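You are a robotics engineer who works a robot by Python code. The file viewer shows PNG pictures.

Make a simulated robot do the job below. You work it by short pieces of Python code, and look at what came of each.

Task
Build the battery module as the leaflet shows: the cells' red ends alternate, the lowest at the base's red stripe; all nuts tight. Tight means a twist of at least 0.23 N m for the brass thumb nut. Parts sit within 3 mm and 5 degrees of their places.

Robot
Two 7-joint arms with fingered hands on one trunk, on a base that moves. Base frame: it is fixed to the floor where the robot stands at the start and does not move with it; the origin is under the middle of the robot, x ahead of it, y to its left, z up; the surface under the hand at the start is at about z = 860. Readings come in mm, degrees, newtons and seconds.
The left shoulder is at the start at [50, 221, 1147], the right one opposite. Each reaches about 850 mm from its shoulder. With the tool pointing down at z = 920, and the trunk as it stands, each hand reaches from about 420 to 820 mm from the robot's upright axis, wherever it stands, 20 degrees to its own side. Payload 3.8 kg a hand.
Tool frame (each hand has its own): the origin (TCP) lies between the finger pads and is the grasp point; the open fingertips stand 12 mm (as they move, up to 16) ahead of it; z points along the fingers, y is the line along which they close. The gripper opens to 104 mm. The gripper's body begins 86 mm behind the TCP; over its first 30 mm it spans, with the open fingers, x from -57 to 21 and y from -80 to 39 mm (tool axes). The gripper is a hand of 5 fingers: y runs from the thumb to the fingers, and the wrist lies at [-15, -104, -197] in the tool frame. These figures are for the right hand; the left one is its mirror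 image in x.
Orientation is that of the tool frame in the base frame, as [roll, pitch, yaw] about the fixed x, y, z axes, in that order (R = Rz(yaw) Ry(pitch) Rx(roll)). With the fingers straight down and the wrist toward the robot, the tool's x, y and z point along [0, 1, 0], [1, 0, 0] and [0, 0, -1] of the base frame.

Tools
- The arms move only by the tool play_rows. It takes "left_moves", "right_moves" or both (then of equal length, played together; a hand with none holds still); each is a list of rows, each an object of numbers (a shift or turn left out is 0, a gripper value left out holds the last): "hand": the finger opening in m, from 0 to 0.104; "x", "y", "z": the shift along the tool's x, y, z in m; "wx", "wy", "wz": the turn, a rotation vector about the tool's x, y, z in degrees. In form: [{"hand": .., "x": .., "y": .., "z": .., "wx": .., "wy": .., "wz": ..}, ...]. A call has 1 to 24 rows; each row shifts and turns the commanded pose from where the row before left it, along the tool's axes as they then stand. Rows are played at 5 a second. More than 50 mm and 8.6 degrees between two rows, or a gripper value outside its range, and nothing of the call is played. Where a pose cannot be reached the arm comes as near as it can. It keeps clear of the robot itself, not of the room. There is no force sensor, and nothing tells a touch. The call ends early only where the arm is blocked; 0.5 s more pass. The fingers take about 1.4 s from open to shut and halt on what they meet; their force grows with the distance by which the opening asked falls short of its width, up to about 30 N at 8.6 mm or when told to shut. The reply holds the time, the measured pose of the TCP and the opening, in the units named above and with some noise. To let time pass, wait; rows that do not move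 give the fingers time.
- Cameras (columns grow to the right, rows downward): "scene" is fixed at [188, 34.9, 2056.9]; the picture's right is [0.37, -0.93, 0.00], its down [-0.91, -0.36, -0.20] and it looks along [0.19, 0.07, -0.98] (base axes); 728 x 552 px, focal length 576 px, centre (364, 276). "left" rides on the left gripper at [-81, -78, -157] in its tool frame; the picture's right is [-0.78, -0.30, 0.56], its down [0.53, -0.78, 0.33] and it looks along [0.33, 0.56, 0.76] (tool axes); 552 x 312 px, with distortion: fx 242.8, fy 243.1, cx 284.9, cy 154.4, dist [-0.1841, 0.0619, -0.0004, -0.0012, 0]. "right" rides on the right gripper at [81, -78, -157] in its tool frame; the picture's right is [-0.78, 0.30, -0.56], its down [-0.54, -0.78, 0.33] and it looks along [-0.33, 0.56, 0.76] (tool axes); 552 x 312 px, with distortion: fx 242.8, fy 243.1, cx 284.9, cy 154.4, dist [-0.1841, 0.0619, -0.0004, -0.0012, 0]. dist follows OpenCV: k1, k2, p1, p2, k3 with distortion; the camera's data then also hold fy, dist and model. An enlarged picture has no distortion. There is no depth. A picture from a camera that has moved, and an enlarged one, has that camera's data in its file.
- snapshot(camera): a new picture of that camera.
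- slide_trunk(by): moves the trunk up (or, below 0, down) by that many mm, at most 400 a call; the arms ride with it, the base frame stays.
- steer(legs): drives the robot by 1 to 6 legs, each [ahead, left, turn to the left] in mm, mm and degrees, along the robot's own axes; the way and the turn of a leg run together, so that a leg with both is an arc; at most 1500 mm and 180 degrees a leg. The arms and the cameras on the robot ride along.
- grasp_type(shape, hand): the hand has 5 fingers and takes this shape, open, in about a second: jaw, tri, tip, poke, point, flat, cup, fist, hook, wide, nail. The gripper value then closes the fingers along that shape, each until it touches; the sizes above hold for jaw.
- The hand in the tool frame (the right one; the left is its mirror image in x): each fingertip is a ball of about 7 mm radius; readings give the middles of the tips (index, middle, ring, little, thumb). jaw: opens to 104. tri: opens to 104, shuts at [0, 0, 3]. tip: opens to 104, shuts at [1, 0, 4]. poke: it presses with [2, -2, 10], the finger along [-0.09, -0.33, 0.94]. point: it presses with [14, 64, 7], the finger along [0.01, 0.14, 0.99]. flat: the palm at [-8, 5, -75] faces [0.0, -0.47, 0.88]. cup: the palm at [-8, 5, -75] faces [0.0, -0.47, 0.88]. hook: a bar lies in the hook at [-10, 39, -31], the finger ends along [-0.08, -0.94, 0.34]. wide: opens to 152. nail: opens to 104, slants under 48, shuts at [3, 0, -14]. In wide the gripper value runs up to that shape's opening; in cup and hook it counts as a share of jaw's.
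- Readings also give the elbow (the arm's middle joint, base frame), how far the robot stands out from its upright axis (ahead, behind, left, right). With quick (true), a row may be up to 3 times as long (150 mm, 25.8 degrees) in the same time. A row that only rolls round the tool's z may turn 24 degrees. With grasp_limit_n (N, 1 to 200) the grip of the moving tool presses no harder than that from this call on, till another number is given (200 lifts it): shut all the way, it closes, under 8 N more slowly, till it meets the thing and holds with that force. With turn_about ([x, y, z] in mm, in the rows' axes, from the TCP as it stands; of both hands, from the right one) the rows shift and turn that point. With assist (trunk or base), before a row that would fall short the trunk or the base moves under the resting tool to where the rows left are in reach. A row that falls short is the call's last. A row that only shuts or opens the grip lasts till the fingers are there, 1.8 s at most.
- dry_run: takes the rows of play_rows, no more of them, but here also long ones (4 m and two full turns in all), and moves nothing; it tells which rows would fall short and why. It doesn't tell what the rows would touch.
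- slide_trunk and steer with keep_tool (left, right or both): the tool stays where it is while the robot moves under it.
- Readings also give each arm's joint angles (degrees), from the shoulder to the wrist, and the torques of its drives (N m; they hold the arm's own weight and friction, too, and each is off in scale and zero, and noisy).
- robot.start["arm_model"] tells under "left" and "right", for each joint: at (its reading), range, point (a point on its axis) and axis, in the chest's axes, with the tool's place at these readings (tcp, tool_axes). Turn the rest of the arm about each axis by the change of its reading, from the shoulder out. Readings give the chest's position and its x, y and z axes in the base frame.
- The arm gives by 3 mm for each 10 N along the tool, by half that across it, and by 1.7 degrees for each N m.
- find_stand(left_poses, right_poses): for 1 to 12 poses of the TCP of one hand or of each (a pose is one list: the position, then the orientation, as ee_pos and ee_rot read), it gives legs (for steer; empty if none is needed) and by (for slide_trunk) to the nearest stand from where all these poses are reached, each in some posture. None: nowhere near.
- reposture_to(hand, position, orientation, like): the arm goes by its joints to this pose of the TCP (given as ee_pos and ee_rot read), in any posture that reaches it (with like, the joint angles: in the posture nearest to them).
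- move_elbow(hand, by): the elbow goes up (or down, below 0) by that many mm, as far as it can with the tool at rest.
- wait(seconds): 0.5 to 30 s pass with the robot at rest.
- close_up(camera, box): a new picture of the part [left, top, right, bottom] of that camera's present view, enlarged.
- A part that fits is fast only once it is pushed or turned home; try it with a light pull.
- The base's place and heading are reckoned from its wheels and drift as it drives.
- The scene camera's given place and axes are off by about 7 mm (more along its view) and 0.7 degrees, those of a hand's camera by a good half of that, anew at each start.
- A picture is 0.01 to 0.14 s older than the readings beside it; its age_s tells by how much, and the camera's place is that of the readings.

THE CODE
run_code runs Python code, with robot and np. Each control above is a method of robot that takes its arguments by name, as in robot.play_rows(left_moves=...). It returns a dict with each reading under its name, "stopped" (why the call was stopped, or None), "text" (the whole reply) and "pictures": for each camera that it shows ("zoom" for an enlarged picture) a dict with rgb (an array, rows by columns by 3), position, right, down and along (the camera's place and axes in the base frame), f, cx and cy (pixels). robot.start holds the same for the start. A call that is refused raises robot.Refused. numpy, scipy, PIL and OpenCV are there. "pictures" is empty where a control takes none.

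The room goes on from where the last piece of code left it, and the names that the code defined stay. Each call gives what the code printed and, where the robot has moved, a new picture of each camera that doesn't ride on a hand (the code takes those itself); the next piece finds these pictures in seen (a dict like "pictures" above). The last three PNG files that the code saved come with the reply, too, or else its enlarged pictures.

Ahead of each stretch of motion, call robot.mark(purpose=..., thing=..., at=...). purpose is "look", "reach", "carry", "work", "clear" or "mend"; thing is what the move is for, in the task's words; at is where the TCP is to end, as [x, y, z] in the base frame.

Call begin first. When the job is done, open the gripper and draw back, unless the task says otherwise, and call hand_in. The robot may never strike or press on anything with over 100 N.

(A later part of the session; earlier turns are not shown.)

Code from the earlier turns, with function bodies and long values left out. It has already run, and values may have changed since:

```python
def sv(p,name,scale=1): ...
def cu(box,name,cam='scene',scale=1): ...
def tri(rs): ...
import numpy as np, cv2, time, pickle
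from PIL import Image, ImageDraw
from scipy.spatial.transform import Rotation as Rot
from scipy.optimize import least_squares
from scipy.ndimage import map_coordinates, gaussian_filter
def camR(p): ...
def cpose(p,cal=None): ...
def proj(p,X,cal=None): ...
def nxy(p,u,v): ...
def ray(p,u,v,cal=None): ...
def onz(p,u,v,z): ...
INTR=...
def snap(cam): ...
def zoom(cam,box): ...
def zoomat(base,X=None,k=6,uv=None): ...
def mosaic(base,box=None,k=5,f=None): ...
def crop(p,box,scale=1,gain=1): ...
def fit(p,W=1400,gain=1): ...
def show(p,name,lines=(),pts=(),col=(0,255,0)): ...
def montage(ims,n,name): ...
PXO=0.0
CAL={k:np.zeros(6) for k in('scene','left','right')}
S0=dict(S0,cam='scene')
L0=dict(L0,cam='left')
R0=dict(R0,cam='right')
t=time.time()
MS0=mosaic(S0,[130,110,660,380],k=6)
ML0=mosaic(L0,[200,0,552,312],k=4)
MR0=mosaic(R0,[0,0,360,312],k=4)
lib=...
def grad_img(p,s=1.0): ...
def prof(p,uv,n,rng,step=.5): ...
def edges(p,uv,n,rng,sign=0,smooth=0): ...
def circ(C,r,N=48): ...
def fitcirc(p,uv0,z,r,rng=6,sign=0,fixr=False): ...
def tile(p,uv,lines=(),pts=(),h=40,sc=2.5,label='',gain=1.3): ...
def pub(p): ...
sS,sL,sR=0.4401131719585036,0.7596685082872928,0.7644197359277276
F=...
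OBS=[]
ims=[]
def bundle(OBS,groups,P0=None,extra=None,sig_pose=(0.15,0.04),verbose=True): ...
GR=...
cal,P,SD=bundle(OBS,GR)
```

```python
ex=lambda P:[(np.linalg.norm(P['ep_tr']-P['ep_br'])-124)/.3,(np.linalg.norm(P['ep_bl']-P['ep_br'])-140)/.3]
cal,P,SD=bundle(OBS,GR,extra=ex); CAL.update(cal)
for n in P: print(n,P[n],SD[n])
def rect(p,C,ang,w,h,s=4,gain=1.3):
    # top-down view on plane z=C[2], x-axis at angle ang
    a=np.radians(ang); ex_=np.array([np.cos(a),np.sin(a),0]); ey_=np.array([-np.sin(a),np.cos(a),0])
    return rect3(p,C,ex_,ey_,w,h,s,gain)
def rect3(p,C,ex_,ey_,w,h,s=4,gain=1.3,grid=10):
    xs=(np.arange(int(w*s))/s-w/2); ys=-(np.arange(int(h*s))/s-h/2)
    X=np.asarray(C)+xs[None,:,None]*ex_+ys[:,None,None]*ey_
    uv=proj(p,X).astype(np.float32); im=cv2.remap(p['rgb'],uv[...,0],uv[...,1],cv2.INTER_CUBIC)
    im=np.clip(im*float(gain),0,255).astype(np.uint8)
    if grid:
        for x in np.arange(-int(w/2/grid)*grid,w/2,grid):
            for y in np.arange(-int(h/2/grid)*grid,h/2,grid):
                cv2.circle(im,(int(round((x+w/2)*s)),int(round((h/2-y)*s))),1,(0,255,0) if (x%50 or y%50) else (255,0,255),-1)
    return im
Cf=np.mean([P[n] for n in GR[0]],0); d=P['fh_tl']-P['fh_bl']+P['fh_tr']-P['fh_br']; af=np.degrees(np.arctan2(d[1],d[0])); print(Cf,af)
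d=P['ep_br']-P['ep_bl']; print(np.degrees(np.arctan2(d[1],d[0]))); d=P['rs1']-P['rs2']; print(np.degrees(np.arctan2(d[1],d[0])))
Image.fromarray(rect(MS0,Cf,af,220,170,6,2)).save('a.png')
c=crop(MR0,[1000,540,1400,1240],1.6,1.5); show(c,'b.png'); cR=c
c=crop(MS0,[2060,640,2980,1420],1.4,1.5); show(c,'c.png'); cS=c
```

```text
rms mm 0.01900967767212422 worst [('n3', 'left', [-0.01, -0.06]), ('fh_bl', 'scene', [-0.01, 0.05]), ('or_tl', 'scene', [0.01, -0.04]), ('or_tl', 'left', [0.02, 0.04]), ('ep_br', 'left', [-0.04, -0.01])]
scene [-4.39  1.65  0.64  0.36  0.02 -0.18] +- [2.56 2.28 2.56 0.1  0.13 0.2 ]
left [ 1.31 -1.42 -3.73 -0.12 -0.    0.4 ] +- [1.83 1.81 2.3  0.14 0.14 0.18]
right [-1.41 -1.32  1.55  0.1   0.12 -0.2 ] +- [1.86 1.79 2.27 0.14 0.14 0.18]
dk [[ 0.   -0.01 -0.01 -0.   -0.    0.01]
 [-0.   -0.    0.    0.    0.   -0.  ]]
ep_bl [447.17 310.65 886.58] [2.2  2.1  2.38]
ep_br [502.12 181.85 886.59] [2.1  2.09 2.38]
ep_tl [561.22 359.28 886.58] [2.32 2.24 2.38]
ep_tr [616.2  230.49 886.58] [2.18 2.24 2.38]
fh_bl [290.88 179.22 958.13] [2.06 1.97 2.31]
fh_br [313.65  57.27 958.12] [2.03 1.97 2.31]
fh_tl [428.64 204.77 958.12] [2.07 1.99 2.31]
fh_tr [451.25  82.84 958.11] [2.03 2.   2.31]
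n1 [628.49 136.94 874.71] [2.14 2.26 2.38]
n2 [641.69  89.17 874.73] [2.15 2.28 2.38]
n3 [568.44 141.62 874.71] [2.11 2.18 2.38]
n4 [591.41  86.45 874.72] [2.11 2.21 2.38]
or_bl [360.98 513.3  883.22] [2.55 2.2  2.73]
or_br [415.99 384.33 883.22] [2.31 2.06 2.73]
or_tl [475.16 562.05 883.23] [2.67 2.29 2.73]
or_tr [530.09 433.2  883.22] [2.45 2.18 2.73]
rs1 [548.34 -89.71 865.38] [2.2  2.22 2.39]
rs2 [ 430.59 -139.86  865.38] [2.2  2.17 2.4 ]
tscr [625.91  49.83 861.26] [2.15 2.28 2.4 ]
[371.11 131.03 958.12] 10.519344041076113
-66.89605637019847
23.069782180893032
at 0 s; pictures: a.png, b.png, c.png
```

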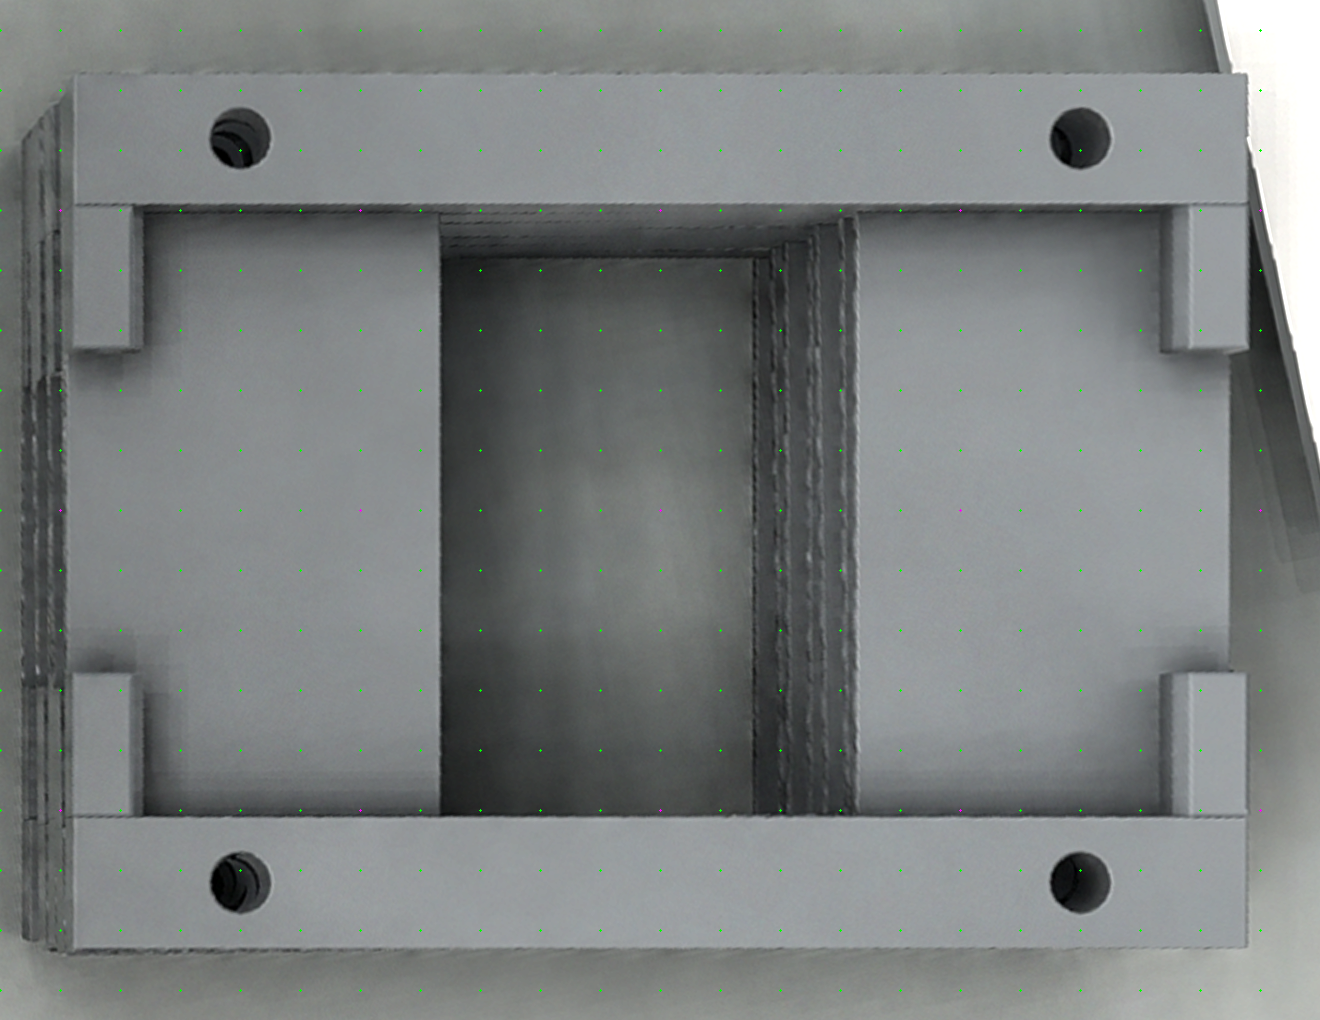

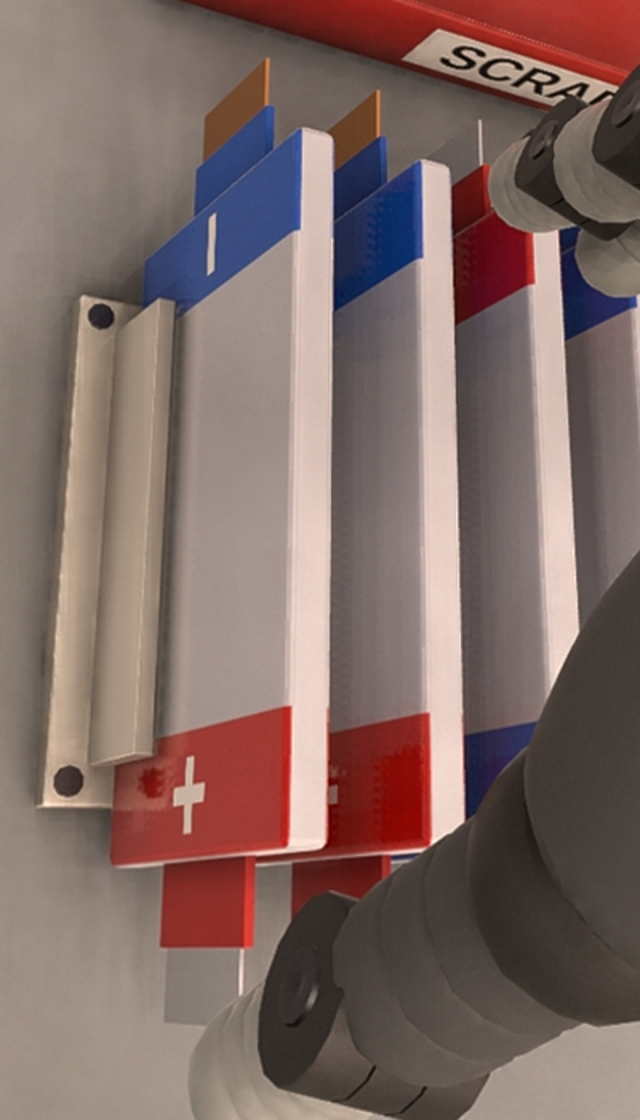

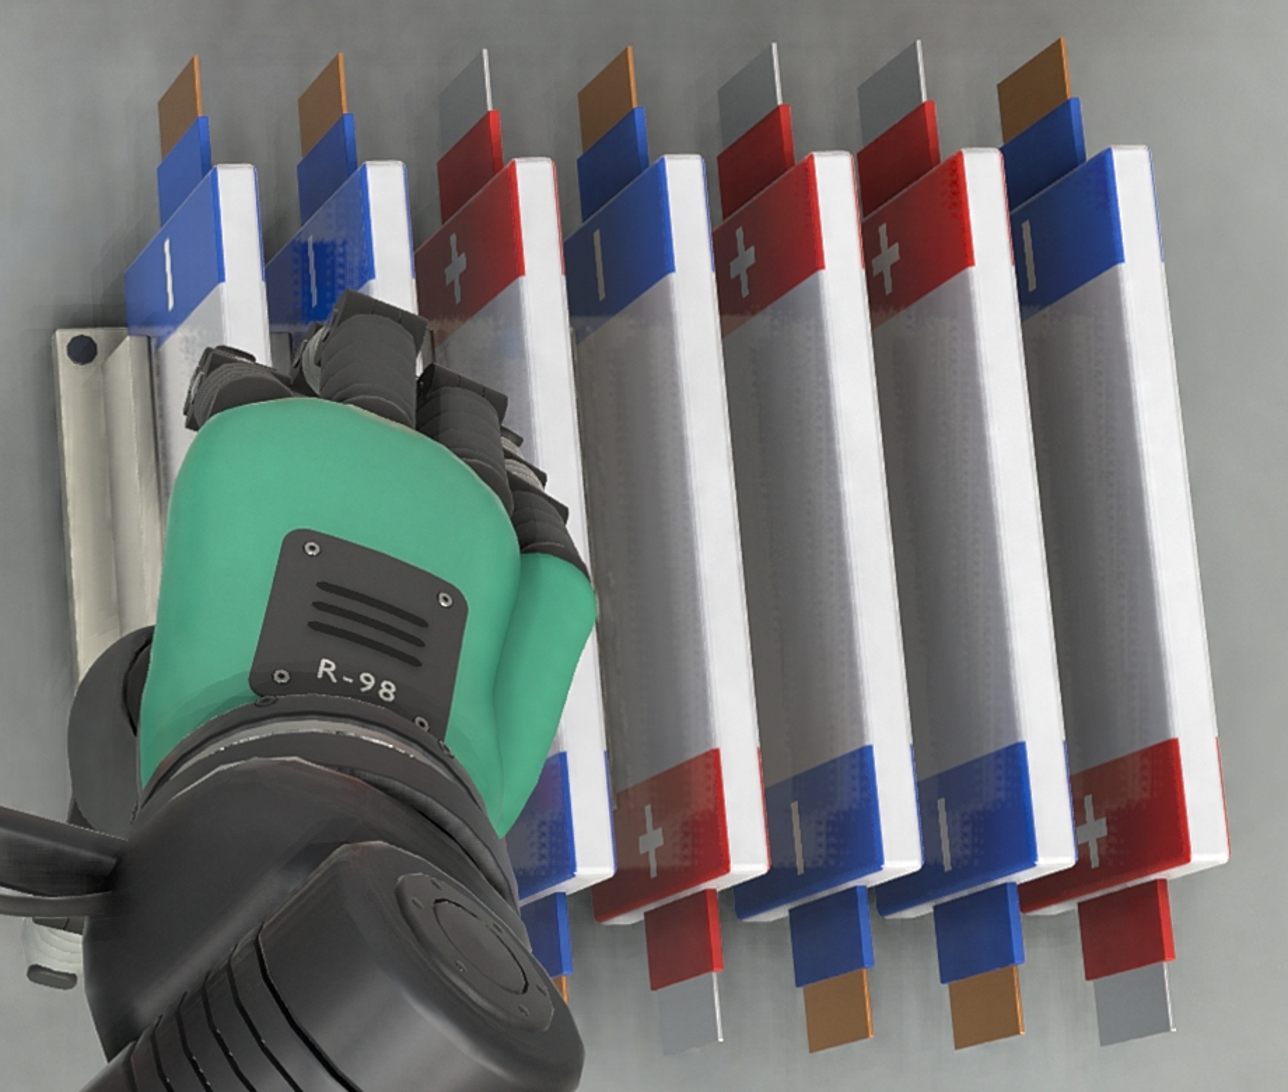

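```python
TH=np.radians(23.08); Vv=np.array([np.cos(TH),np.sin(TH),0]); Uu=np.array([np.sin(TH),-np.cos(TH),0]); Zz=np.array([0,0,1.])
B=np.stack([Uu,Vv,Zz],1)  # bench->base
b=lambda X:np.asarray(X)@B
for n,s_,r_ in [('ftl',(217,165),(301,128)),('band',(223,281),(299,229)),('fbl',(126,272),(146,259)),('tab',(195,56),(267,58)),('tabb',(158,102),(205,117)),('seal',(200,116),(270,106)),('c2ftl',(364,162),(420,161)),('wall',(149,337),(175,301))]:
    X,e=tri([ray(cS,*s_),ray(cR,*r_)]); print(n,b(X),e)
zt=963.8
print('R near',b(onz(cR,289,849,zt)),b(onz(cR,326,846,zt)),b(onz(cR,291,707,zt)),b(onz(cR,112,864,866)))
for uvs in [[(217,165),(255,164)],[(364,162),(404,161)],[(513,158),(553,158),(577,873),(613,872)],[(663,155),(702,154),(730,871),(767,868)],[(812,153),(852,151),(883,866),(920,865)],[(962,149),(1002,148),(1036,863),(1075,861)],[(1111,146),(1151,145),(1190,860),(1228,858)]]:
    print([b(onz(cS,*uv,zt))[:2] for uv in uvs])
for n in P: print(n,b(P[n]))
print('frames',b(Cf),af-23.08)
print('table edge',b(onz(MS0,10/sS,693/sS,860)),b(onz(MS0,1390/sS,661/sS,860)))
c=crop(MS0,[150,850,950,1450],1.75,1.3); show(c,'a.png'); cB=c
```

```text
ftl [310.74 489.66 963.01] [0.0, 0.0]
band [309.77 461.14 964.72] [0.1, 0.1]
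fbl [309.48 488.79 867.41] [0.2, 0.2]
tab [314.32 524.81 935.11] [0.0, 0.0]
tabb [314.34 525.32 894.54] [0.0, 0.0]
seal [314.01 508.77 937.92] [0.3, 0.3]
c2ftl [345.3  489.32 963.4 ] [0.2, 0.2]
wall [307.18 464.74 896.9 ] [0.3, 0.3]
R near [310.56 320.21 963.8 ] [319.28 320.77 963.8 ] [310.43 348.91 963.8 ] [310.32 321.15 866.  ]
[array([310.55, 489.43]), array([319.46, 489.47])]
[array([345.02, 489.39]), array([354.41, 489.43])]
[array([380.  , 489.59]), array([389.37, 489.38]), array([380.49, 321.12]), array([388.69, 321.17])]
[array([415.2 , 489.53]), array([424.36, 489.57]), array([415.28, 320.8 ]), array([423.74, 321.3 ])]
[array([450.15, 489.24]), array([459.57, 489.52]), array([450.14, 321.16]), array([458.56, 321.2 ])]
[array([485.4 , 489.43]), array([494.8 , 489.47]), array([484.96, 321.07]), array([493.87, 321.33])]
[array([520.4 , 489.38]), array([529.8 , 489.42]), array([520.03, 320.97]), array([528.72, 321.23])]
ep_bl [-110.49  533.16  886.58]
ep_br [ 29.54 533.22 886.59]
ep_tl [-110.52  657.15  886.58]
ep_tr [ 29.52 657.23 886.58]
fh_bl [-50.84 337.86 958.13]
fh_br [ 70.27 310.99 958.12]
fh_tl [-20.35 474.6  958.12]
fh_tr [100.69 447.61 958.11]
n1 [120.4  631.86 874.71]
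n2 [169.52 625.29 874.73]
n3 [ 92.55 578.46 874.71]
n4 [152.31 577.96 874.72]
or_bl [-330.7   533.31  883.22]
or_br [-190.5   533.36  883.22]
or_tl [-330.79  657.46  883.23]
or_tr [-190.72  657.48  883.22]
rs1 [297.49 469.29 865.38]
rs2 [297.46 341.3  865.38]
tscr [199.53 595.35 861.26]
frames [ 24.94 392.77 958.12] -12.560655958923885
table edge [-432.53  246.06  860.  ] [641.6  246.59 860.  ]
at 0 s; pictures: a.png
```

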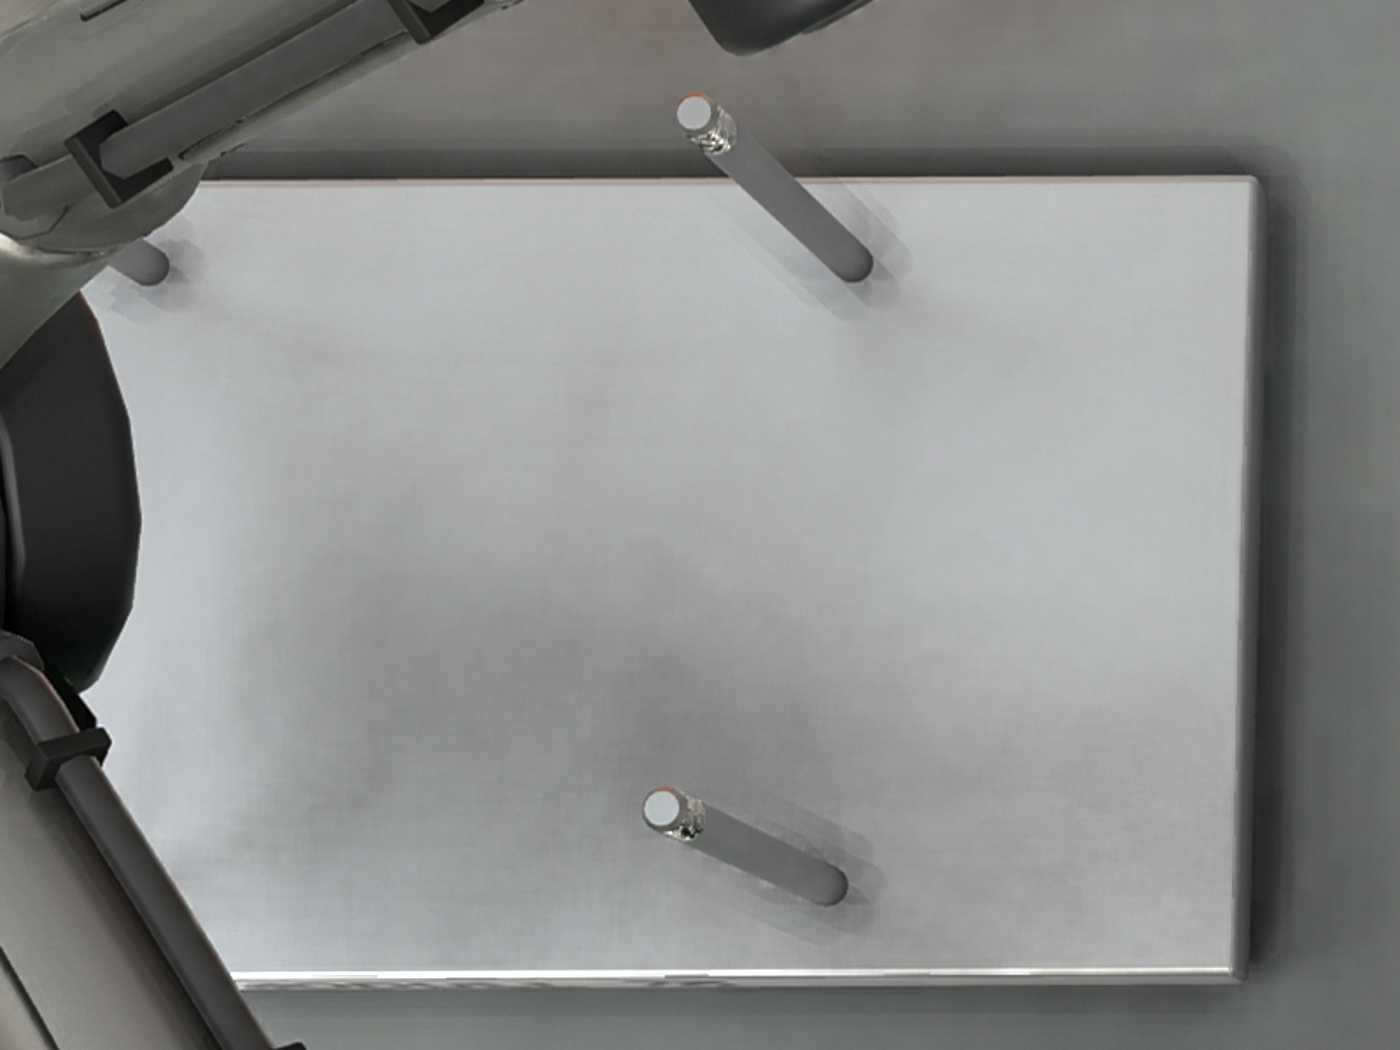

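```python
for z in (868,872,876): print(z,[b(onz(cB,*uv,z))[:2] for uv in [(853,263),(828,886),(149,267),(1250,181),(1232,968)]])
t1=fitcirc(cB,(694,112),995,3,rng=4,sign=-1); t2=fitcirc(cB,(661,808),995,3,rng=4,sign=-1); print(t1,t2)
for z in (985,990,995,1000,1005): print(z,[b(onz(cB,*t[0],z))[:2] for t in (t1,t2)])
print(b(tri([ray(cB,1252,178),ray(ML0,574/sL,933/sL)])[0]))
lib=r'''
AM=robot.start['arm_model']
def rv(a,t):
    K=np.array([[0,-a[2],a[1]],[a[2],0,-a[0]],[-a[1],a[0],0]]); return np.eye(3)+np.sin(t)*K+(1-np.cos(t))*K@K
ARM={}
for h in('left','right'):
    m=AM[h]; ax=np.array(m['axis']); ax/=np.linalg.norm(ax,axis=1)[:,None]; U,_,Vt=np.linalg.svd(np.array(m['tool_axes']).T)
    ARM[h]=dict(ax=ax,pt=np.array(m['point']),q0=np.array(m['at']),lim=np.array(m['range']),tcp=np.array(m['tcp']),R=U@Vt)
def fk(h,q,chest,full=False):
    A=ARM[h]; R=chest[1].copy(); t=np.array(chest[0],float); axs=[];pts=[]
    for i in range(7):
        axs.append(R@A['ax'][i]); pts.append(R@A['pt'][i]+t)
        Ri=rv(A['ax'][i],np.radians(q[i]-A['q0'][i])); t=t+R@(A['pt'][i]-Ri@A['pt'][i]); R=R@Ri
    p=R@A['tcp']+t; Rt=R@A['R']
    return (p,Rt,np.array(axs),np.array(pts)) if full else (p,Rt)
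def logR(R):
    v=np.array([R[2,1]-R[1,2],R[0,2]-R[2,0],R[1,0]-R[0,1]])/2; s=np.linalg.norm(v); c=(np.trace(R)-1)/2
    if s<1e-6: return v if c>0 else Rot.from_matrix(R).as_rotvec()
    return v/s*np.arctan2(s,c)
def jac(h,q,chest):
    p,R,ax,pt=fk(h,q,chest,True); return p,R,np.vstack([np.cross(ax,p-pt).T,ax.T*200])
def ik(h,p,R,q0,chest,mid=0.0,n=60,margin=2):
    q=np.array(q0,float); lim=ARM[h]['lim']; lo,hi=lim[:,0]+margin,lim[:,1]-margin
    for it in range(n):
        pc,Rc,J=jac(h,q,chest); e=np.r_[p-pc,logR(R@Rc.T)*200]; en=np.linalg.norm(e)
        if en<.05 and (mid==0 or it>n*.6): break
        W=np.ones(7)
        for rep in range(3):
            Jw=J*W; Ji=(Jw.T@np.linalg.inv(Jw@Jw.T+(4+min(en,100))*np.eye(6)))*W[:,None]
            dq=np.degrees(Ji@e)
            if mid and it<n*.6:
                x=(q-(lo+hi)/2)/((hi-lo)/2); g=-mid*x**5*10*W; dq+=g-Ji@(J@g)
            bad=((q+dq>hi)&(q>=hi-.01))|((q+dq<lo)&(q<=lo+.01))
            if not (bad&(W>0)).any(): break
            W[bad]=0
        dq*=min(1,15/np.abs(dq).max()); q=np.clip(q+dq,lo,hi)
    pc,Rc=fk(h,q,chest); return q,np.linalg.norm(np.r_[p-pc,logR(R@Rc.T)*200])
def marg(h,q):
    lim=ARM[h]['lim']; return np.minimum(q-lim[:,0],lim[:,1]-q).min()
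def chest_of(r):
    U,_,Vt=np.linalg.svd(np.array(r['chest axes']).T); return np.array(r['chest position']),U@Vt
def eul(e): return Rot.from_euler('xyz',e,degrees=True).as_matrix()
def toeul(R): return Rot.from_matrix(R).as_euler('xyz',degrees=True)
def Rax(a,deg): a=np.asarray(a,float); return rv(a/np.linalg.norm(a),np.radians(deg))
def Ryz(y,z):
    z=np.asarray(z,float); z=z/np.linalg.norm(z); y=np.asarray(y,float); y=y-z*(y@z); y/=np.linalg.norm(y); return np.stack([np.cross(y,z),y,z],1)
def pose(r,h): return np.array(r[h+'_ee_pos']),eul(r[h+'_ee_rot'])
'''
open('lib3.py','w').write(lib); exec(lib)
CH0=chest_of(robot.start)
for h in('left','right'):
    p,R,ax,pt=fk(h,robot.start[h+'_joint angles'],CH0,True); print(p,toeul(R)); print(((pt-p)@R)); print(ax[6]@R)
    print(np.linalg.norm(np.diff(pt,axis=0),axis=1))
```

```text
868 [array([-225.67,  440.29]), array([-227.67,  315.28]), array([-366.81,  442.61]), array([-146.21,  455.38]), array([-148.19,  297.44])]
872 [array([-224.78,  439.43]), array([-226.78,  314.85]), array([-365.45,  441.74]), array([-145.59,  454.47]), array([-147.57,  297.06])]
876 [array([-223.9 ,  438.57]), array([-225.89,  314.41]), array([-364.09,  440.88]), array([-144.97,  453.56]), array([-146.94,  296.68])]
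(array([693.66, 112.59]), array([317.09, 381.77, 995.  ]), np.float64(3.0215810395732277)) (array([661.33, 807.91]), array([200.74, 334.45, 995.  ]), np.float64(3.0257485097975656))
985 [array([-229.39,  443.78]), array([-231.49,  317.01])]
990 [array([-228.15,  442.57]), array([-230.24,  316.4 ])]
995 [array([-226.9 ,  441.37]), array([-228.98,  315.78])]
1000 [array([-225.66,  440.16]), array([-227.73,  315.17])]
1005 [array([-224.42,  438.95]), array([-226.48,  314.55])]
[-144.52  454.23  872.96]
[ 428.69  274.4  1123.69] [179.92   0.05  90.05]
[[-122.38 -378.53  -23.4 ]
 [ -53.38 -378.47  -23.47]
 [  21.89 -342.4     3.17]
 [ 194.29 -236.63   45.3 ]
 [ 149.45 -178.9   -35.63]
 [  15.   -104.42 -197.3 ]
 [  15.    -71.3  -153.29]]
[-0.  -0.6 -0.8]
[ 69.    87.61 206.6  109.05 223.07  55.08]
[ 418.07 -101.47 1118.35] [-179.95    0.05   90.02]
[[ -50.84 -367.88  -28.01]
 [-119.94 -367.9   -27.95]
 [-177.75 -302.32  -22.52]
 [-295.2  -132.48  -26.53]
 [-208.91 -104.6   -87.12]
 [ -15.02 -104.44 -197.32]
 [ -15.04  -71.39 -153.34]]
[-0.   0.6  0.8]
[ 69.1   87.59 206.53 109.07 223.01  55.01]
at 0 s; pictures: none, as the robot has not moved
```

```python
u_,v_,z_=np.eye(3)
def chest_at(u0,v0,dl,dz=0):
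    # chest in bench coordinates for a robot at (u0,v0) heading v + dl
    Rz=Rax(z_,90+dl); return np.array([u0,v0,0])+Rz@(CH0[0]-[-1.1,-.1,0])+[0,0,dz],Rz@CH0[1]
def yawv(a): return Rax(z_,a)@u_   # direction at angle a from u
rng=np.random.default_rng(0)
QS={'left':np.array([40,50,-12,90,60,-70,40.]),'right':np.array([40,50,-12,90,-60,70,-40.])}
def best(h,p,R,ch,seeds):
    out=[]
    for s in seeds:
        q,e=ik(h,np.array(p,float),R,s,ch,mid=1,n=50)
        if e<1: out.append((marg(h,q),q))
    return max(out,key=lambda t:t[0]) if out else (-1,None)
qL0=np.array(robot.start['left_joint angles']); qR0=np.array(robot.start['right_joint angles'])
KL={'stack_hi':((25,393,1000),Ryz(yawv(-12.6),-z_)),'stack_lo':((25,393,860),Ryz(yawv(-12.6),-z_)),'rods_hi':((-295,378,1020),Ryz(v_,-z_)),'rods_lo':((-295,378,870),Ryz(v_,-z_)),'orange':((-260,595,870),Ryz(v_,-z_)),'plate':((-40,595,900),Ryz(v_,-z_))}
KR={'c1':((315,435,950),Ryz(-u_,-z_)),'c1hi':((315,435,1010),Ryz(-u_,-z_)),'c7':((525,435,950),Ryz(-u_,-z_)),'c7hi':((525,435,1010),Ryz(-u_,-z_))}
t=time.time()
for (u0,v0,dl,dz) in [(0,0,0,0),(0,-100,0,0),(60,-100,0,0),(60,-150,0,0),(120,-100,0,0),(60,-100,0,100),(60,-50,0,100)]:
    ch=chest_at(u0,v0,dl,dz); print(u0,v0,dl,dz)
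    for h,K,q0 in(('left',KL,qL0),('right',KR,qR0)):
        for n,(p,R) in K.items():
            m,q=best(h,p,R,ch,[q0]); print('   ',n,round(m),None if q is None else q.round(0), None if q is None else fk(h,q,ch,True)[3][3].round(0))
print(time.time()-t)
```

```text
0 0 0 0
    stack_hi 33 [ 78.  31. -59. 109.  98. -82. -29.] [-350.  304. 1070.]
    stack_lo 37 [ 58.  31. -60. 107.  82. -76. -39.] [-348.  263.  988.]
    rods_hi -1 None None
    rods_lo -1 None None
    orange 43 [ 49.  48. -39.  99.  41. -72.  33.] [-427.  205. 1005.]
    plate 32 [ 72.  25. -65.  93.  35. -83.  58.] [-319.  304. 1035.]
    c1 -1 None None
    c1hi -1 None None
    c7 5 [ -40.  140.  -25.   58. -159.  -90. -140.] [ 418.  230. 1271.]
    c7hi 2 [ -33.  141.  -25.   57. -162.  -96. -135.] [ 415.  216. 1294.]
0 -100 0 0
    stack_hi 30 [ 83.  22. -60.  83.  99. -85. -45.] [-307.  226. 1088.]
    stack_lo 36 [ 66.  21. -59.  81.  87. -79. -54.] [-302.  198. 1010.]
    rods_hi 19 [ 52.  76. -28. 125.  67. -82.  41.] [-500.   30. 1103.]
    rods_lo 20 [ 17.  68. -16. 124.  45. -68.  41.] [-488.   -2. 1035.]
    orange 48 [ 64.  32. -42.  68.  40. -67.  21.] [-360.  176. 1020.]
    plate 34 [ 77.  11. -61.  60.  35. -72.  43.] [-251.  229. 1056.]
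    c1 -1 None None
    c1hi -1 None None
    c7 -1 None None
    c7hi -1 None None
60 -100 0 0
    stack_hi 27 [ 81.  31. -58.  87. 102. -88. -48.] [-289.  208. 1085.]
    stack_lo 34 [ 64.  29. -56.  86.  90. -81. -58.] [-282.  180. 1009.]
    rods_hi 24 [ 28.  84.  -6. 120.  74. -74.  32.] [-451.  -10. 1128.]
    rods_lo 24 [  2.  68.   3. 120.  51. -65.  29.] [-432.  -31. 1035.]
    orange 50 [ 63.  36. -37.  64.  44. -65.  12.] [-316.  167. 1022.]
    plate 42 [ 74.  19. -56.  66.  36. -72.  38.] [-231.  217. 1045.]
    c1 -1 None None
    c1hi -1 None None
    c7 -1 None None
    c7hi -1 None None
60 -150 0 0
    stack_hi 25 [ 85.  24. -59.  71. 101. -90. -56.] [-256.  175. 1098.]
    stack_lo 32 [ 69.  22. -56.  69.  91. -83. -66.] [-249.  153. 1024.]
    rods_hi 34 [ 54.  72. -27. 110.  67. -80.  27.] [-434.   -5. 1092.]
    rods_lo 35 [ 25.  65. -17. 109.  51. -65.  27.] [-421.  -34. 1027.]
    orange 36 [ 74.  24. -38.  38.  43. -58.   2.] [-264.  162. 1058.]
    plate 31 [ 81.   8. -55.  42.  37. -64.  29.] [-178.  186. 1075.]
    c1 -1 None None
    c1hi -1 None None
    c7 -1 None None
    c7hi -1 None None
120 -100 0 0
    stack_hi 25 [ 80.  39. -56.  90. 105. -90. -53.] [-265.  187. 1085.]
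    stack_lo 32 [ 61.  37. -53.  88.  93. -83. -63.] [-257.  160. 1012.]
    rods_hi 30 [  6.  78.  21. 114.  74. -77.  19.] [-389.  -23. 1097.]
    rods_lo 31 [ -3.  61.  15. 113.  56. -66.  15.] [-361.  -47. 1011.]
    orange 52 [ 63.  37. -33.  58.  47. -63.   2.] [-266.  164. 1029.]
    plate 43 [ 71.  25. -51.  70.  38. -72.  33.] [-205.  203. 1037.]
    c1 -1 None None
    c1hi -1 None None
    c7 -1 None None
    c7hi -1 None None
60 -100 0 100
    stack_hi 32 [ 68.  30. -57.  87.  93. -83. -54.] [-287.  189. 1129.]
    stack_lo 39 [ 54.  25. -55.  77.  83. -76. -68.] [-262.  161. 1067.]
    rods_hi 23 [  5.  74.   6. 121.  59. -68.  31.] [-442.  -24. 1166.]
    rods_lo 32 [  0.  58.  -6. 112.  40. -56.  26.] [-406.  -41. 1085.]
    orange 52 [ 56.  30. -36.  54.  40. -53.   8.] [-293.  163. 1091.]
    plate 38 [ 65.  15. -55.  59.  28. -62.  38.] [-213.  202. 1103.]
    c1 -1 None None
    c1hi -1 None None
    c7 -1 None None
    c7hi -1 None None
60 -50 0 100
    stack_hi 34 [ 64.  36. -56. 101.  92. -81. -48.] [-312.  218. 1119.]
    stack_lo 41 [ 48.  31. -54.  91.  81. -74. -61.] [-290.  182. 1055.]
    rods_hi 13 [-13.  62.  26. 131.  55. -76.  26.] [-424.  -19. 1118.]
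    rods_lo 23 [-16.  49.  10. 121.  37. -59.  20.] [-385.  -47. 1063.]
    orange 58 [ 46.  39. -34.  73.  39. -57.  16.] [-331.  166. 1073.]
    plate 46 [ 58.  23. -55.  77.  26. -68.  44.] [-251.  227. 1081.]
    c1 -1 None None
    c1hi -1 None None
    c7 3 [ -57.  144.  -13.   55. -153.  -80. -139.] [ 460.  224. 1316.]
    c7hi 3 [ -48.  144.  -15.   59. -157.  -83. -135.] [ 459.  209. 1354.]
1.1350247859954834
at 0 s; pictures: none, as the robot has not moved
```

```python
qR1=qR0.copy(); qR1[4]+=180; qR1[5]*=-1; qR1[6]+=180; print(qR1, fk('right',qR1,CH0)[0])
for (u0,v0,dl,dz) in [(60,-100,0,0),(60,-100,0,100),(120,-100,0,50)]:
    ch=chest_at(u0,v0,dl,dz); print(u0,v0,dl,dz)
    for n,(p,R) in KR.items():
        m,q=best('right',p,R,ch,[qR1]); print('   ',n,round(m),None if q is None else q.round(0), None if q is None else fk('right',q,ch,True)[3][3].round(0))
    for H in [(25,450,1080),(25,520,1080),(100,480,1080),(100,480,1030),(-50,480,1100)]:
      for a in (90,60,30,0,180):
        d=yawv(a); dl_=d if a!=180 else u_
        H=np.array(H,float)
        mr,qr=best('right',H+[0,0,38],Ryz(d,-z_),ch,[qR1]); ml,ql=best('left',H,Ryz(z_,dl_),ch,[qL0,QS['left']])
        print('  H',H,a,'R',round(mr),None if qr is None else qr.round(0),'L',round(ml),None if ql is None else ql.round(0))
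```

```text
56.   94. -109.  114.] L 45 [ 49.  47. -57.  99.  38.  41.  27.]
  H [  25.  450. 1080.] 0 R -1 None L 23 [ 42.  -0.   2.  70. 125. -83. -77.]
  H [  25.  450. 1080.] 180 R 27 [101.  14. -62.  62. 103. -88. -38.] L 23 [ 42.  -0.   2.  70. 125. -83. -77.]
  H [  25.  520. 1080.] 90 R 28 [111.   9. -80.  67.  66. -87.  57.] L 44 [ 43.  23. -55. 100. -85. -56. 101.]
  H [  25.  520. 1080.] 60 R 18 [118.  -2. -90.  53.  69. -97.  81.] L 32 [ 25.   9. -19. 100. -10.  16.  28.]
  H [  25.  520. 1080.] 30 R -1 None L 62 [ 62.  39. -65.  80.  37.  47.  34.]
  H [  25.  520. 1080.] 0 R -1 None L 21 [ 63.  -2.   8.  36. 120. -92. -88.]
  H [  25.  520. 1080.] 180 R -1 None L 21 [ 63.  -2.   8.  36. 120. -92. -88.]
  H [ 100.  480. 1080.] 90 R 27 [113.  27. -81.  89.  70. -88.  61.] L 39 [ 50.  16. -68. 100. -81. -68.  94.]
  H [ 100.  480. 1080.] 60 R 18 [123.  17. -95.  80.  76. -97.  89.] L 19 [ 18.  -4. -22. 104. -25.  14.  29.]
  H [ 100.  480. 1080.] 30 R 9 [ 129.    4. -108.   63.   90. -106.  110.] L 54 [ 55.  33. -60.  90.  37.  37.  23.]
  H [ 100.  480. 1080.] 0 R 2 [ 131.  -17. -137.   33.  121. -113.  119.] L 17 [ 50.  -6.  -3.  57. 124. -80. -86.]
  H [ 100.  480. 1080.] 180 R 22 [101.  19. -61.  57. 105. -93. -47.] L 17 [ 50.  -6.  -3.  57. 124. -80. -86.]
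  H [ 100.  480. 1030.] 90 R 29 [106.  28. -81.  93.  64. -86.  63.] L 38 [ 46.  15. -69.  94. -88. -69. 101.]
  H [ 100.  480. 1030.] 60 R 19 [117.  19. -95.  85.  71. -96.  93.] L 20 [ 16.  -3. -22.  98. -17.  22.  21.]
  H [ 100.  480. 1030.] 30 R 11 [ 124.    6. -108.   68.   86. -104.  115.] L 54 [ 51.  31. -60.  84.  32.  43.  24.]
  H [ 100.  480. 1030.] 0 R 2 [ 124.  -10. -121.   42.  104. -113.  129.] L 17 [ 50.  -6.  -2.  48. 124. -85. -93.]
  H [ 100.  480. 1030.] 180 R 26 [ 95.  22. -61.  62. 103. -89. -48.] L 17 [ 50.  -6.  -2.  48. 124. -85. -93.]
  H [ -50.  480. 1100.] 90 R 21 [117.  -2. -83.  62.  71. -88.  63.] L 27 [ 28.  30. -39. 117. -85. -46.  98.]
  H [ -50.  480. 1100.] 60 R 8 [ 122.  -15.  -91.   43.   73. -100.   83.] L 32 [ 18.  24. -15. 112.   7.  14.  24.]
  H [ -50.  480. 1100.] 30 R -1 None L 25 [ 30.   2.   9.  92. 119. -60. -81.]
  H [ -50.  480. 1100.] 0 R -1 None L 24 [ 52.   4.  10.  58. 124. -91. -74.]
  H [ -50.  480. 1100.] 180 R 12 [110. -11. -59.  24.  98. -90. -50.] L 24 [ 52.   4.  10.  58. 124. -91. -74.]
60 -100 0 100
    c1 34 [ 64.  51. -55.  76. 104. -81. -75.] [ 493.  129. 1147.]
    c1hi 29 [ 70.  53. -54.  78. 106. -86. -70.] [ 499.  133. 1169.]
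    c7 15 [  77.   47.  -55.   28.  101. -100. -111.] [ 478.  160. 1184.]
    c7hi 11 [  82.   51.  -57.   35.  104. -104. -105.] [ 493.  150. 1204.]
  H [  25.  450. 1080.] 90 R 29 [104.  19. -85.  94.  60. -86.  75.] L 43 [ 31.  26. -62. 101. -99. -66. 109.]
  H [  25.  450. 1080.] 60 R 19 [114.   8. -97.  83.  70. -96. 103.] L 31 [  7.   8. -18. 102.  -9.  30.  21.]
  H [  25.  450. 1080.] 30 R 11 [ 119.   -5. -107.   65.   87. -104.  123.] L 58 [ 42.  40. -58.  86.  29.  53.  28.]
  H [  25.  450. 1080.] 0 R 2 [ 118.  -20. -120.   37.  106. -113.  136.] L 22 [ 42.  -0.   3.  53. 125. -93. -91.]
  H [  25.  450. 1080.] 180 R 34 [ 89.  18. -63.  71.  97. -81. -39.] L 22 [ 42.  -0.   3.  53. 125. -93. -91.]
  H [  25.  520. 1080.] 90 R 32 [ 99.  12. -80.  75.  56. -83.  62.] L 43 [ 39.  20. -60.  87. -98. -62. 117.]
  H [  25.  520. 1080.] 60 R 21 [106.   2. -89.  63.  60. -94.  89.] L 31 [ 21.   8. -20.  86.  -4.  32.  20.]
  H [  25.  520. 1080.] 30 R 7 [ 107.  -16.  -94.   33.   64. -105.  104.] L 54 [ 55.  31. -65.  65.  29.  59.  34.]
  H [  25.  520. 1080.] 0 R -1 None L -1 None
  H [  25.  520. 1080.] 180 R 26 [ 95.   3. -61.  37.  96. -85. -57.] L -1 None
  H [ 100.  480. 1080.] 90 R 30 [ 99.  29. -80.  96.  58. -85.  65.] L 36 [ 42.  13. -70.  86. -94. -71. 108.]
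  H [ 100.  480. 1080.] 60 R 20 [110.  20. -94.  88.  65. -95.  96.] L 21 [ 15.  -2. -23.  91. -11.  30.  15.]
  H [ 100.  480. 1080.] 30 R 13 [ 118.    7. -107.   72.   82. -102.  119.] L 50 [ 48.  27. -62.  76.  28.  50.  25.]
  H [ 100.  480. 1080.] 0 R 2 [ 116.   -6. -112.   47.   94. -113.  134.] L 16 [  54.   -7.    1.   34.  122.  -92. -102.]
  H [ 100.  480. 1080.] 180 R 30 [ 89.  23. -61.  66. 100. -85. -49.] L 16 [  54.   -7.    1.   34.  122.  -92. -102.]
  H [ 100.  480. 1030.] 90 R 32 [ 92.  30. -79.  97.  52. -83.  66.] L 34 [ 40.  11. -72.  77. -99. -74. 116.]
  H [ 100.  480. 1030.] 60 R 20 [102.  20. -92.  89.  57. -95.  97.] L 22 [ 16.  -1. -24.  82.  -7.  38.  11.]
  H [ 100.  480. 1030.] 30 R 13 [ 111.    8. -105.   73.   75. -102.  122.] L 46 [ 47.  23. -63.  66.  25.  57.  26.]
  H [ 100.  480. 1030.] 0 R 5 [ 110.   -5. -111.   49.   89. -110.  138.] L -1 None
  H [ 100.  480. 1030.] 180 R 33 [ 84.  24. -62.  67.  98. -82. -51.] L -1 None
  H [ -50.  480. 1100.] 90 R 25 [106.   2. -84.  72.  61. -85.  70.] L 39 [  24.   31.  -45.  105. -102.  -54.  117.]
  H [ -50.  480. 1100.] 60 R 13 [111. -10. -92.  56.  66. -97.  93.] L 44 [ 13.  22. -17. 100.   6.  30.  21.]
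  H [ -50.  480. 1100.] 30 R -1 None L 23 [ 27.  -0.  12.  80. 122. -70. -95.]
  H [ -50.  480. 1100.] 0 R -1 None L 13 [  53.    5.   10.   38.  123. -102.  -89.]
  H [ -50.  480. 1100.] 180 R 22 [ 96.  -1. -64.  45.  96. -81. -46.] L 13 [  53.    5.   10.   38.  123. -102.  -89.]
120 -100 0 50
    c1 34 [ 70.  48. -56.  82. 103. -81. -63.] [ 542.  147. 1109.]
    c1hi 29 [ 76.  48. -56.  83. 105. -86. -59.] [ 544.  154. 1133.]
    c7 19 [ 74.  56. -55.  55. 108. -96. -92.] [ 569.  127. 1136.]
    c7hi 14 [  81.   57.  -57.   56.  109. -101.  -88.] [ 572.  129. 1160.]
  H [  25.  450. 1080.] 90 R 28 [111.   7. -86.  81.  67. -87.  74.] L 30 [ 23.  32. -47. 114. -96. -55. 108.]
  H [  25.  450. 1080.] 60 R 17 [119.  -5. -96.  68.  76. -98.  99.] L 33 [  9.  22. -16. 111.   7.  24.  18.]
  H [  25.  450. 1080.] 30 R 3 [ 119.  -20. -102.   41.   84. -110.  113.] L 23 [ 21.  -0.   9.  93. 122. -64. -90.]
  H [  25.  450. 1080.] 0 R -1 None L 22 [ 42.   4.   8.  61. 126. -93. -80.]
  H [  25.  450. 1080.] 180 R 29 [ 97.   6. -64.  59.  98. -82. -37.] L 22 [ 42.   4.   8.  61. 126. -93. -80.]
  H [  25.  520. 1080.] 90 R 22 [107.  -1. -81.  60.  61. -84.  60.] L 44 [ 32.  27. -46. 100. -97. -51. 114.]
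  H [  25.  520. 1080.] 60 R 8 [111. -15. -87.  41.  61. -95.  82.] L 41 [ 22.  18. -18.  95.   3.  26.  24.]
  H [  25.  520. 1080.] 30 R -1 None L 22 [ 35.  -1.  10.  73. 121. -68. -95.]
  H [  25.  520. 1080.] 0 R -1 None L -1 None
  H [  25.  520. 1080.] 180 R -1 None L -1 None
  H [ 100.  480. 1080.] 90 R 28 [108.  18. -83.  86.  64. -87.  67.] L 43 [ 39.  23. -61. 101. -91. -63. 104.]
  H [ 100.  480. 1080.] 60 R 19 [117.   8. -95.  75.  72. -96.  94.] L 29 [ 15.   6. -19. 102. -12.  22.  24.]
  H [ 100.  480. 1080.] 30 R 9 [ 121.   -6. -105.   55.   85. -106.  113.] L 58 [ 51.  39. -61.  86.  33.  48.  28.]
  H [ 100.  480. 1080.] 0 R -1 None L 21 [ 49.  -2.   3.  50. 124. -90. -88.]
  H [ 100.  480. 1080.] 180 R 29 [ 96.  13. -62.  57. 100. -86. -45.] L 21 [ 49.  -2.   3.  50. 124. -90. -88.]
  H [ 100.  480. 1030.] 90 R 30 [101.  19. -83.  89.  58. -85.  69.] L 45 [ 36.  22. -63.  94. -97. -66. 111.]
  H [ 100.  480. 1030.] 60 R 19 [111.   9. -94.  78.  66. -96.  97.] L 29 [ 13.   6. -20.  95.  -8.  30.  20.]
  H [ 100.  480. 1030.] 30 R 11 [ 116.   -5. -105.   59.   81. -104.  117.] L 58 [ 48.  35. -61.  78.  29.  54.  29.]
  H [ 100.  480. 1030.] 0 R -1 None L 19 [ 52.  -2.   4.  36. 122. -96. -97.]
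  H [ 100.  480. 1030.] 180 R 32 [ 91.  15. -63.  61.  98. -83. -46.] L 19 [ 52.  -2.   4.  36. 122. -96. -97.]
  H [ -50.  480. 1100.] 90 R 10 [112. -13. -83.  52.  65. -85.  64.] L 30 [  15.   31.  -27.  114. -102.  -39.  118.]
  H [ -50.  480. 1100.] 60 R -1 None L 38 [ 15.  38. -17. 106.  27.  29.  14.]
  H [ -50.  480. 1100.] 30 R -1 None L 26 [ 30.   3.  18.  83. 120. -72. -84.]
  H [ -50.  480. 1100.] 0 R -1 None L 12 [  55.    9.   14.   44.  124. -103.  -79.]
  H [ -50.  480. 1100.] 180 R -1 None L 12 [  55.    9.   14.   44.  124. -103.  -79.]
at 0 s; pictures: none, as the robot has not moved
```

```python
qLh=np.array([40,20,-65,95,-95,-65,105.]); qLs=np.array([68,30,-57,87,93,-83,-54.]); qLr=np.array([30,70,-15,115,60,-70,30.]); qRc=np.array([70,50,-55,76,104,-83,-70.])
def score(u0,v0,dl,dz,H,pr=False):
    ch=chest_at(u0,v0,dl,dz); out=[]
    H=np.array(H,float)
    for h,n,p,R,s in [('left','stack_hi',(60,385,1020),Ryz(yawv(-12.6),-z_),qLs),('left','stack_lo',(85,380,872),Ryz(yawv(-12.6),-z_),qLs),('left','rods_hi',(-295,378,1040),Ryz(v_,-z_),qLr),('left','rods_lo',(-295,378,885),Ryz(v_,-z_),qLr),
        ('left','orange',(-260,595,870),Ryz(v_,-z_),qLr),('left','plate',(-40,595,900),Ryz(v_,-z_),qLr),('left','H',H,Ryz(z_,v_),qLh),('left','Hpre',H-[0,50,0],Ryz(z_,v_),qLh),
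        ('right','c1',(315,440,950),Ryz(-u_,-z_),qRc),('right','c7hi',(525,440,1010),Ryz(-u_,-z_),qRc),('right','H',H+[38,0,40],Ryz(v_,-z_),qR1)]:
        m,q=best(h,p,R,ch,[s]); out.append(m)
        if pr: print(h,n,round(m),None if q is None else (q.round(0),fk(h,q,ch,True)[3][3].round(0)))
    return min(out),np.mean(out)
res=[]
for u0 in (60,100,140,180):
  for v0 in (-60,-100,-140):
    for dl in (-10,0,10):
      for dz in (0,60,120):
        res.append((score(u0,v0,dl,dz,(u0-20,v0+560,1110)),u0,v0,dl,dz))
res.sort(reverse=True)
for r in res[:10]: print(np.round(r[0],1),r[1:])
score(120,-90,0,60,(100,470,1110),True)
```

```text
[28.  39.6] (180, -60, 0, 120)
[25.6 35.9] (100, -60, 10, 120)
[25.6 36.8] (140, -60, 10, 120)
[25.  37.8] (180, -60, -10, 120)
[24.5 38.7] (140, -60, 0, 120)
[23.7 35.9] (180, -60, 10, 60)
[23.7 35.3] (140, -60, 10, 60)
[23.4 36.9] (180, -60, 10, 120)
[23.3 36.1] (180, -60, 0, 60)
[22.1 37.9] (180, -100, -10, 120)
left stack_hi 32 (array([ 78.,  39., -61.,  94., 104., -83., -51.]), array([-262.,  195., 1134.]))
left stack_lo 42 (array([ 61.,  33., -63.,  89.,  91., -73., -59.]), array([-239.,  177., 1063.]))
left rods_hi 27 (array([ -5.,  73.,  28., 117.,  69., -74.,  19.]), array([-385.,  -29., 1132.]))
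left rods_lo 32 (array([  1.,  98., -19., 112.,  61., -30.,  41.]), array([-391.,   -7., 1234.]))
left orange 55 (array([ 58.,  38., -35.,  57.,  48., -56.,   3.]), array([-266.,  161., 1069.]))
left plate 47 (array([ 63.,  24., -48.,  70.,  32., -67.,  33.]), array([-200.,  197., 1063.]))
left H 36 (array([ 37.,  24., -60., 108., -89., -62.,  98.]), array([-197.,  107.,  971.]))
left Hpre 28 (array([ 31.,  27., -61., 116., -92., -64.,  94.]), array([-208.,   80.,  961.]))
right c1 35 (array([ 69.,  49., -58.,  83., 103., -80., -64.]), array([ 546.,  152., 1118.]))
right c7hi 16 (array([ 81.,  59., -61.,  58., 112., -99., -89.]), array([ 578.,  132., 1171.]))
right H 27 (array([111.,  26., -83.,  94.,  68., -88.,  67.]), array([ 443.,  228., 1273.]))
at 0 s; pictures: none, as the robot has not moved
```

```python
robot.mark(purpose='reach',thing='frames and cells on the bench',at=[290,240,1230])
r=robot.slide_trunk(by=110); print(r['stopped'],r['chest position'],r['chest axes'],r['left_ee_pos'],r['right_ee_pos'],r['left_elbow'])
r=robot.steer(legs=[[-37,-172,23.08]]); print(r['text']); RD=r
```

```text
None [-16.9, 0.9, 1264.7] [[0.9992, 0.0, -0.04], [0.0, 1.0, -0.0002], [0.04, 0.0002, 0.9992]] [428.8, 275.2, 1230.0] [419.0, -99.9, 1228.6] [173.8, 464.3, 1193.4]
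t: 4.3
left_ee_pos: [288.9, 241.2, 1233.3]
left_ee_rot: [-179.9, 0.1, 112.7]
left_gripper_width: 103.6
left_shape: jaw
left_fingertips: [[-5.6, 57.8, 3.9], [11.0, 59.4, 4.4], [28.1, 59.8, -0.3], [43.0, 57.1, -19.0], [0.5, -58.3, 1.9]]
left_joint angles: [57.8, 57.2, -16.8, 122.2, 65.3, -109.8, 38.1]
left_joint torques: [12.24, 4.19, 5.54, -0.07, -0.44, 0.71, 0.0]
left_elbow: [-20.3, 314.3, 1194.6]
right_ee_pos: [424.6, -109.7, 1229.2]
right_ee_rot: [-179.8, 0.1, 112.9]
right_gripper_width: 103.6
right_shape: jaw
right_fingertips: [[6.0, 57.3, 3.5], [-10.8, 58.9, 4.9], [-28.4, 58.7, 0.3], [-42.8, 57.1, -18.8], [-1.0, -58.7, 1.9]]
right_joint angles: [94.2, 44.2, -61.6, 122.5, -109.6, 104.7, -110.5]
right_joint torques: [10.65, 0.73, 6.61, -2.02, -0.6, -0.21, -0.19]
right_elbow: [386.0, -457.3, 1283.8]
trunk travel left (down, up): [-336.0, 120.0]
robot x, y, heading: [2.9, -181.8, 22.6]
stands out: [505.0, 361.0, 542.0, 475.0]
chest position: [-17.5, -187.4, 1264.5]
chest axes: [[0.9213, 0.3868, -0.0401], [-0.3871, 0.922, -0.0003], [0.0368, 0.0158, 0.9992]]
at 4 s; pictures: scene
```

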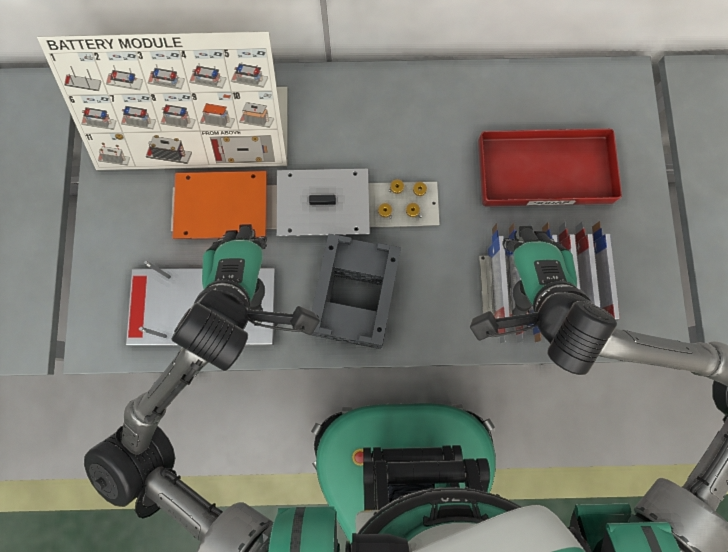

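```python
L1=snap('left'); R1=snap('right'); S1=snap('scene')
ML1=mosaic(L1,[200,0,552,312],k=4); MR1=mosaic(R1,[0,0,360,312],k=4); MS1=mosaic(S1,[115,150,380,360],k=6)
RAD={n:(5 if n[:2] in('fh','ep','or') else 4.1 if n[0]=='n' else 3.9) for n in P}
for m,nm in((ML1,'a.png'),(MR1,'b.png'),(MS1,'c.png')):
    f=fit(m); print(f['f']/m['f']); show(f,nm,[circ(P[n],RAD[n]) for n in P])
```

```text
0.7596685082872928
0.7644197359277276
0.8737092930897538
at 4 s; pictures: a.png, b.png, c.png
```

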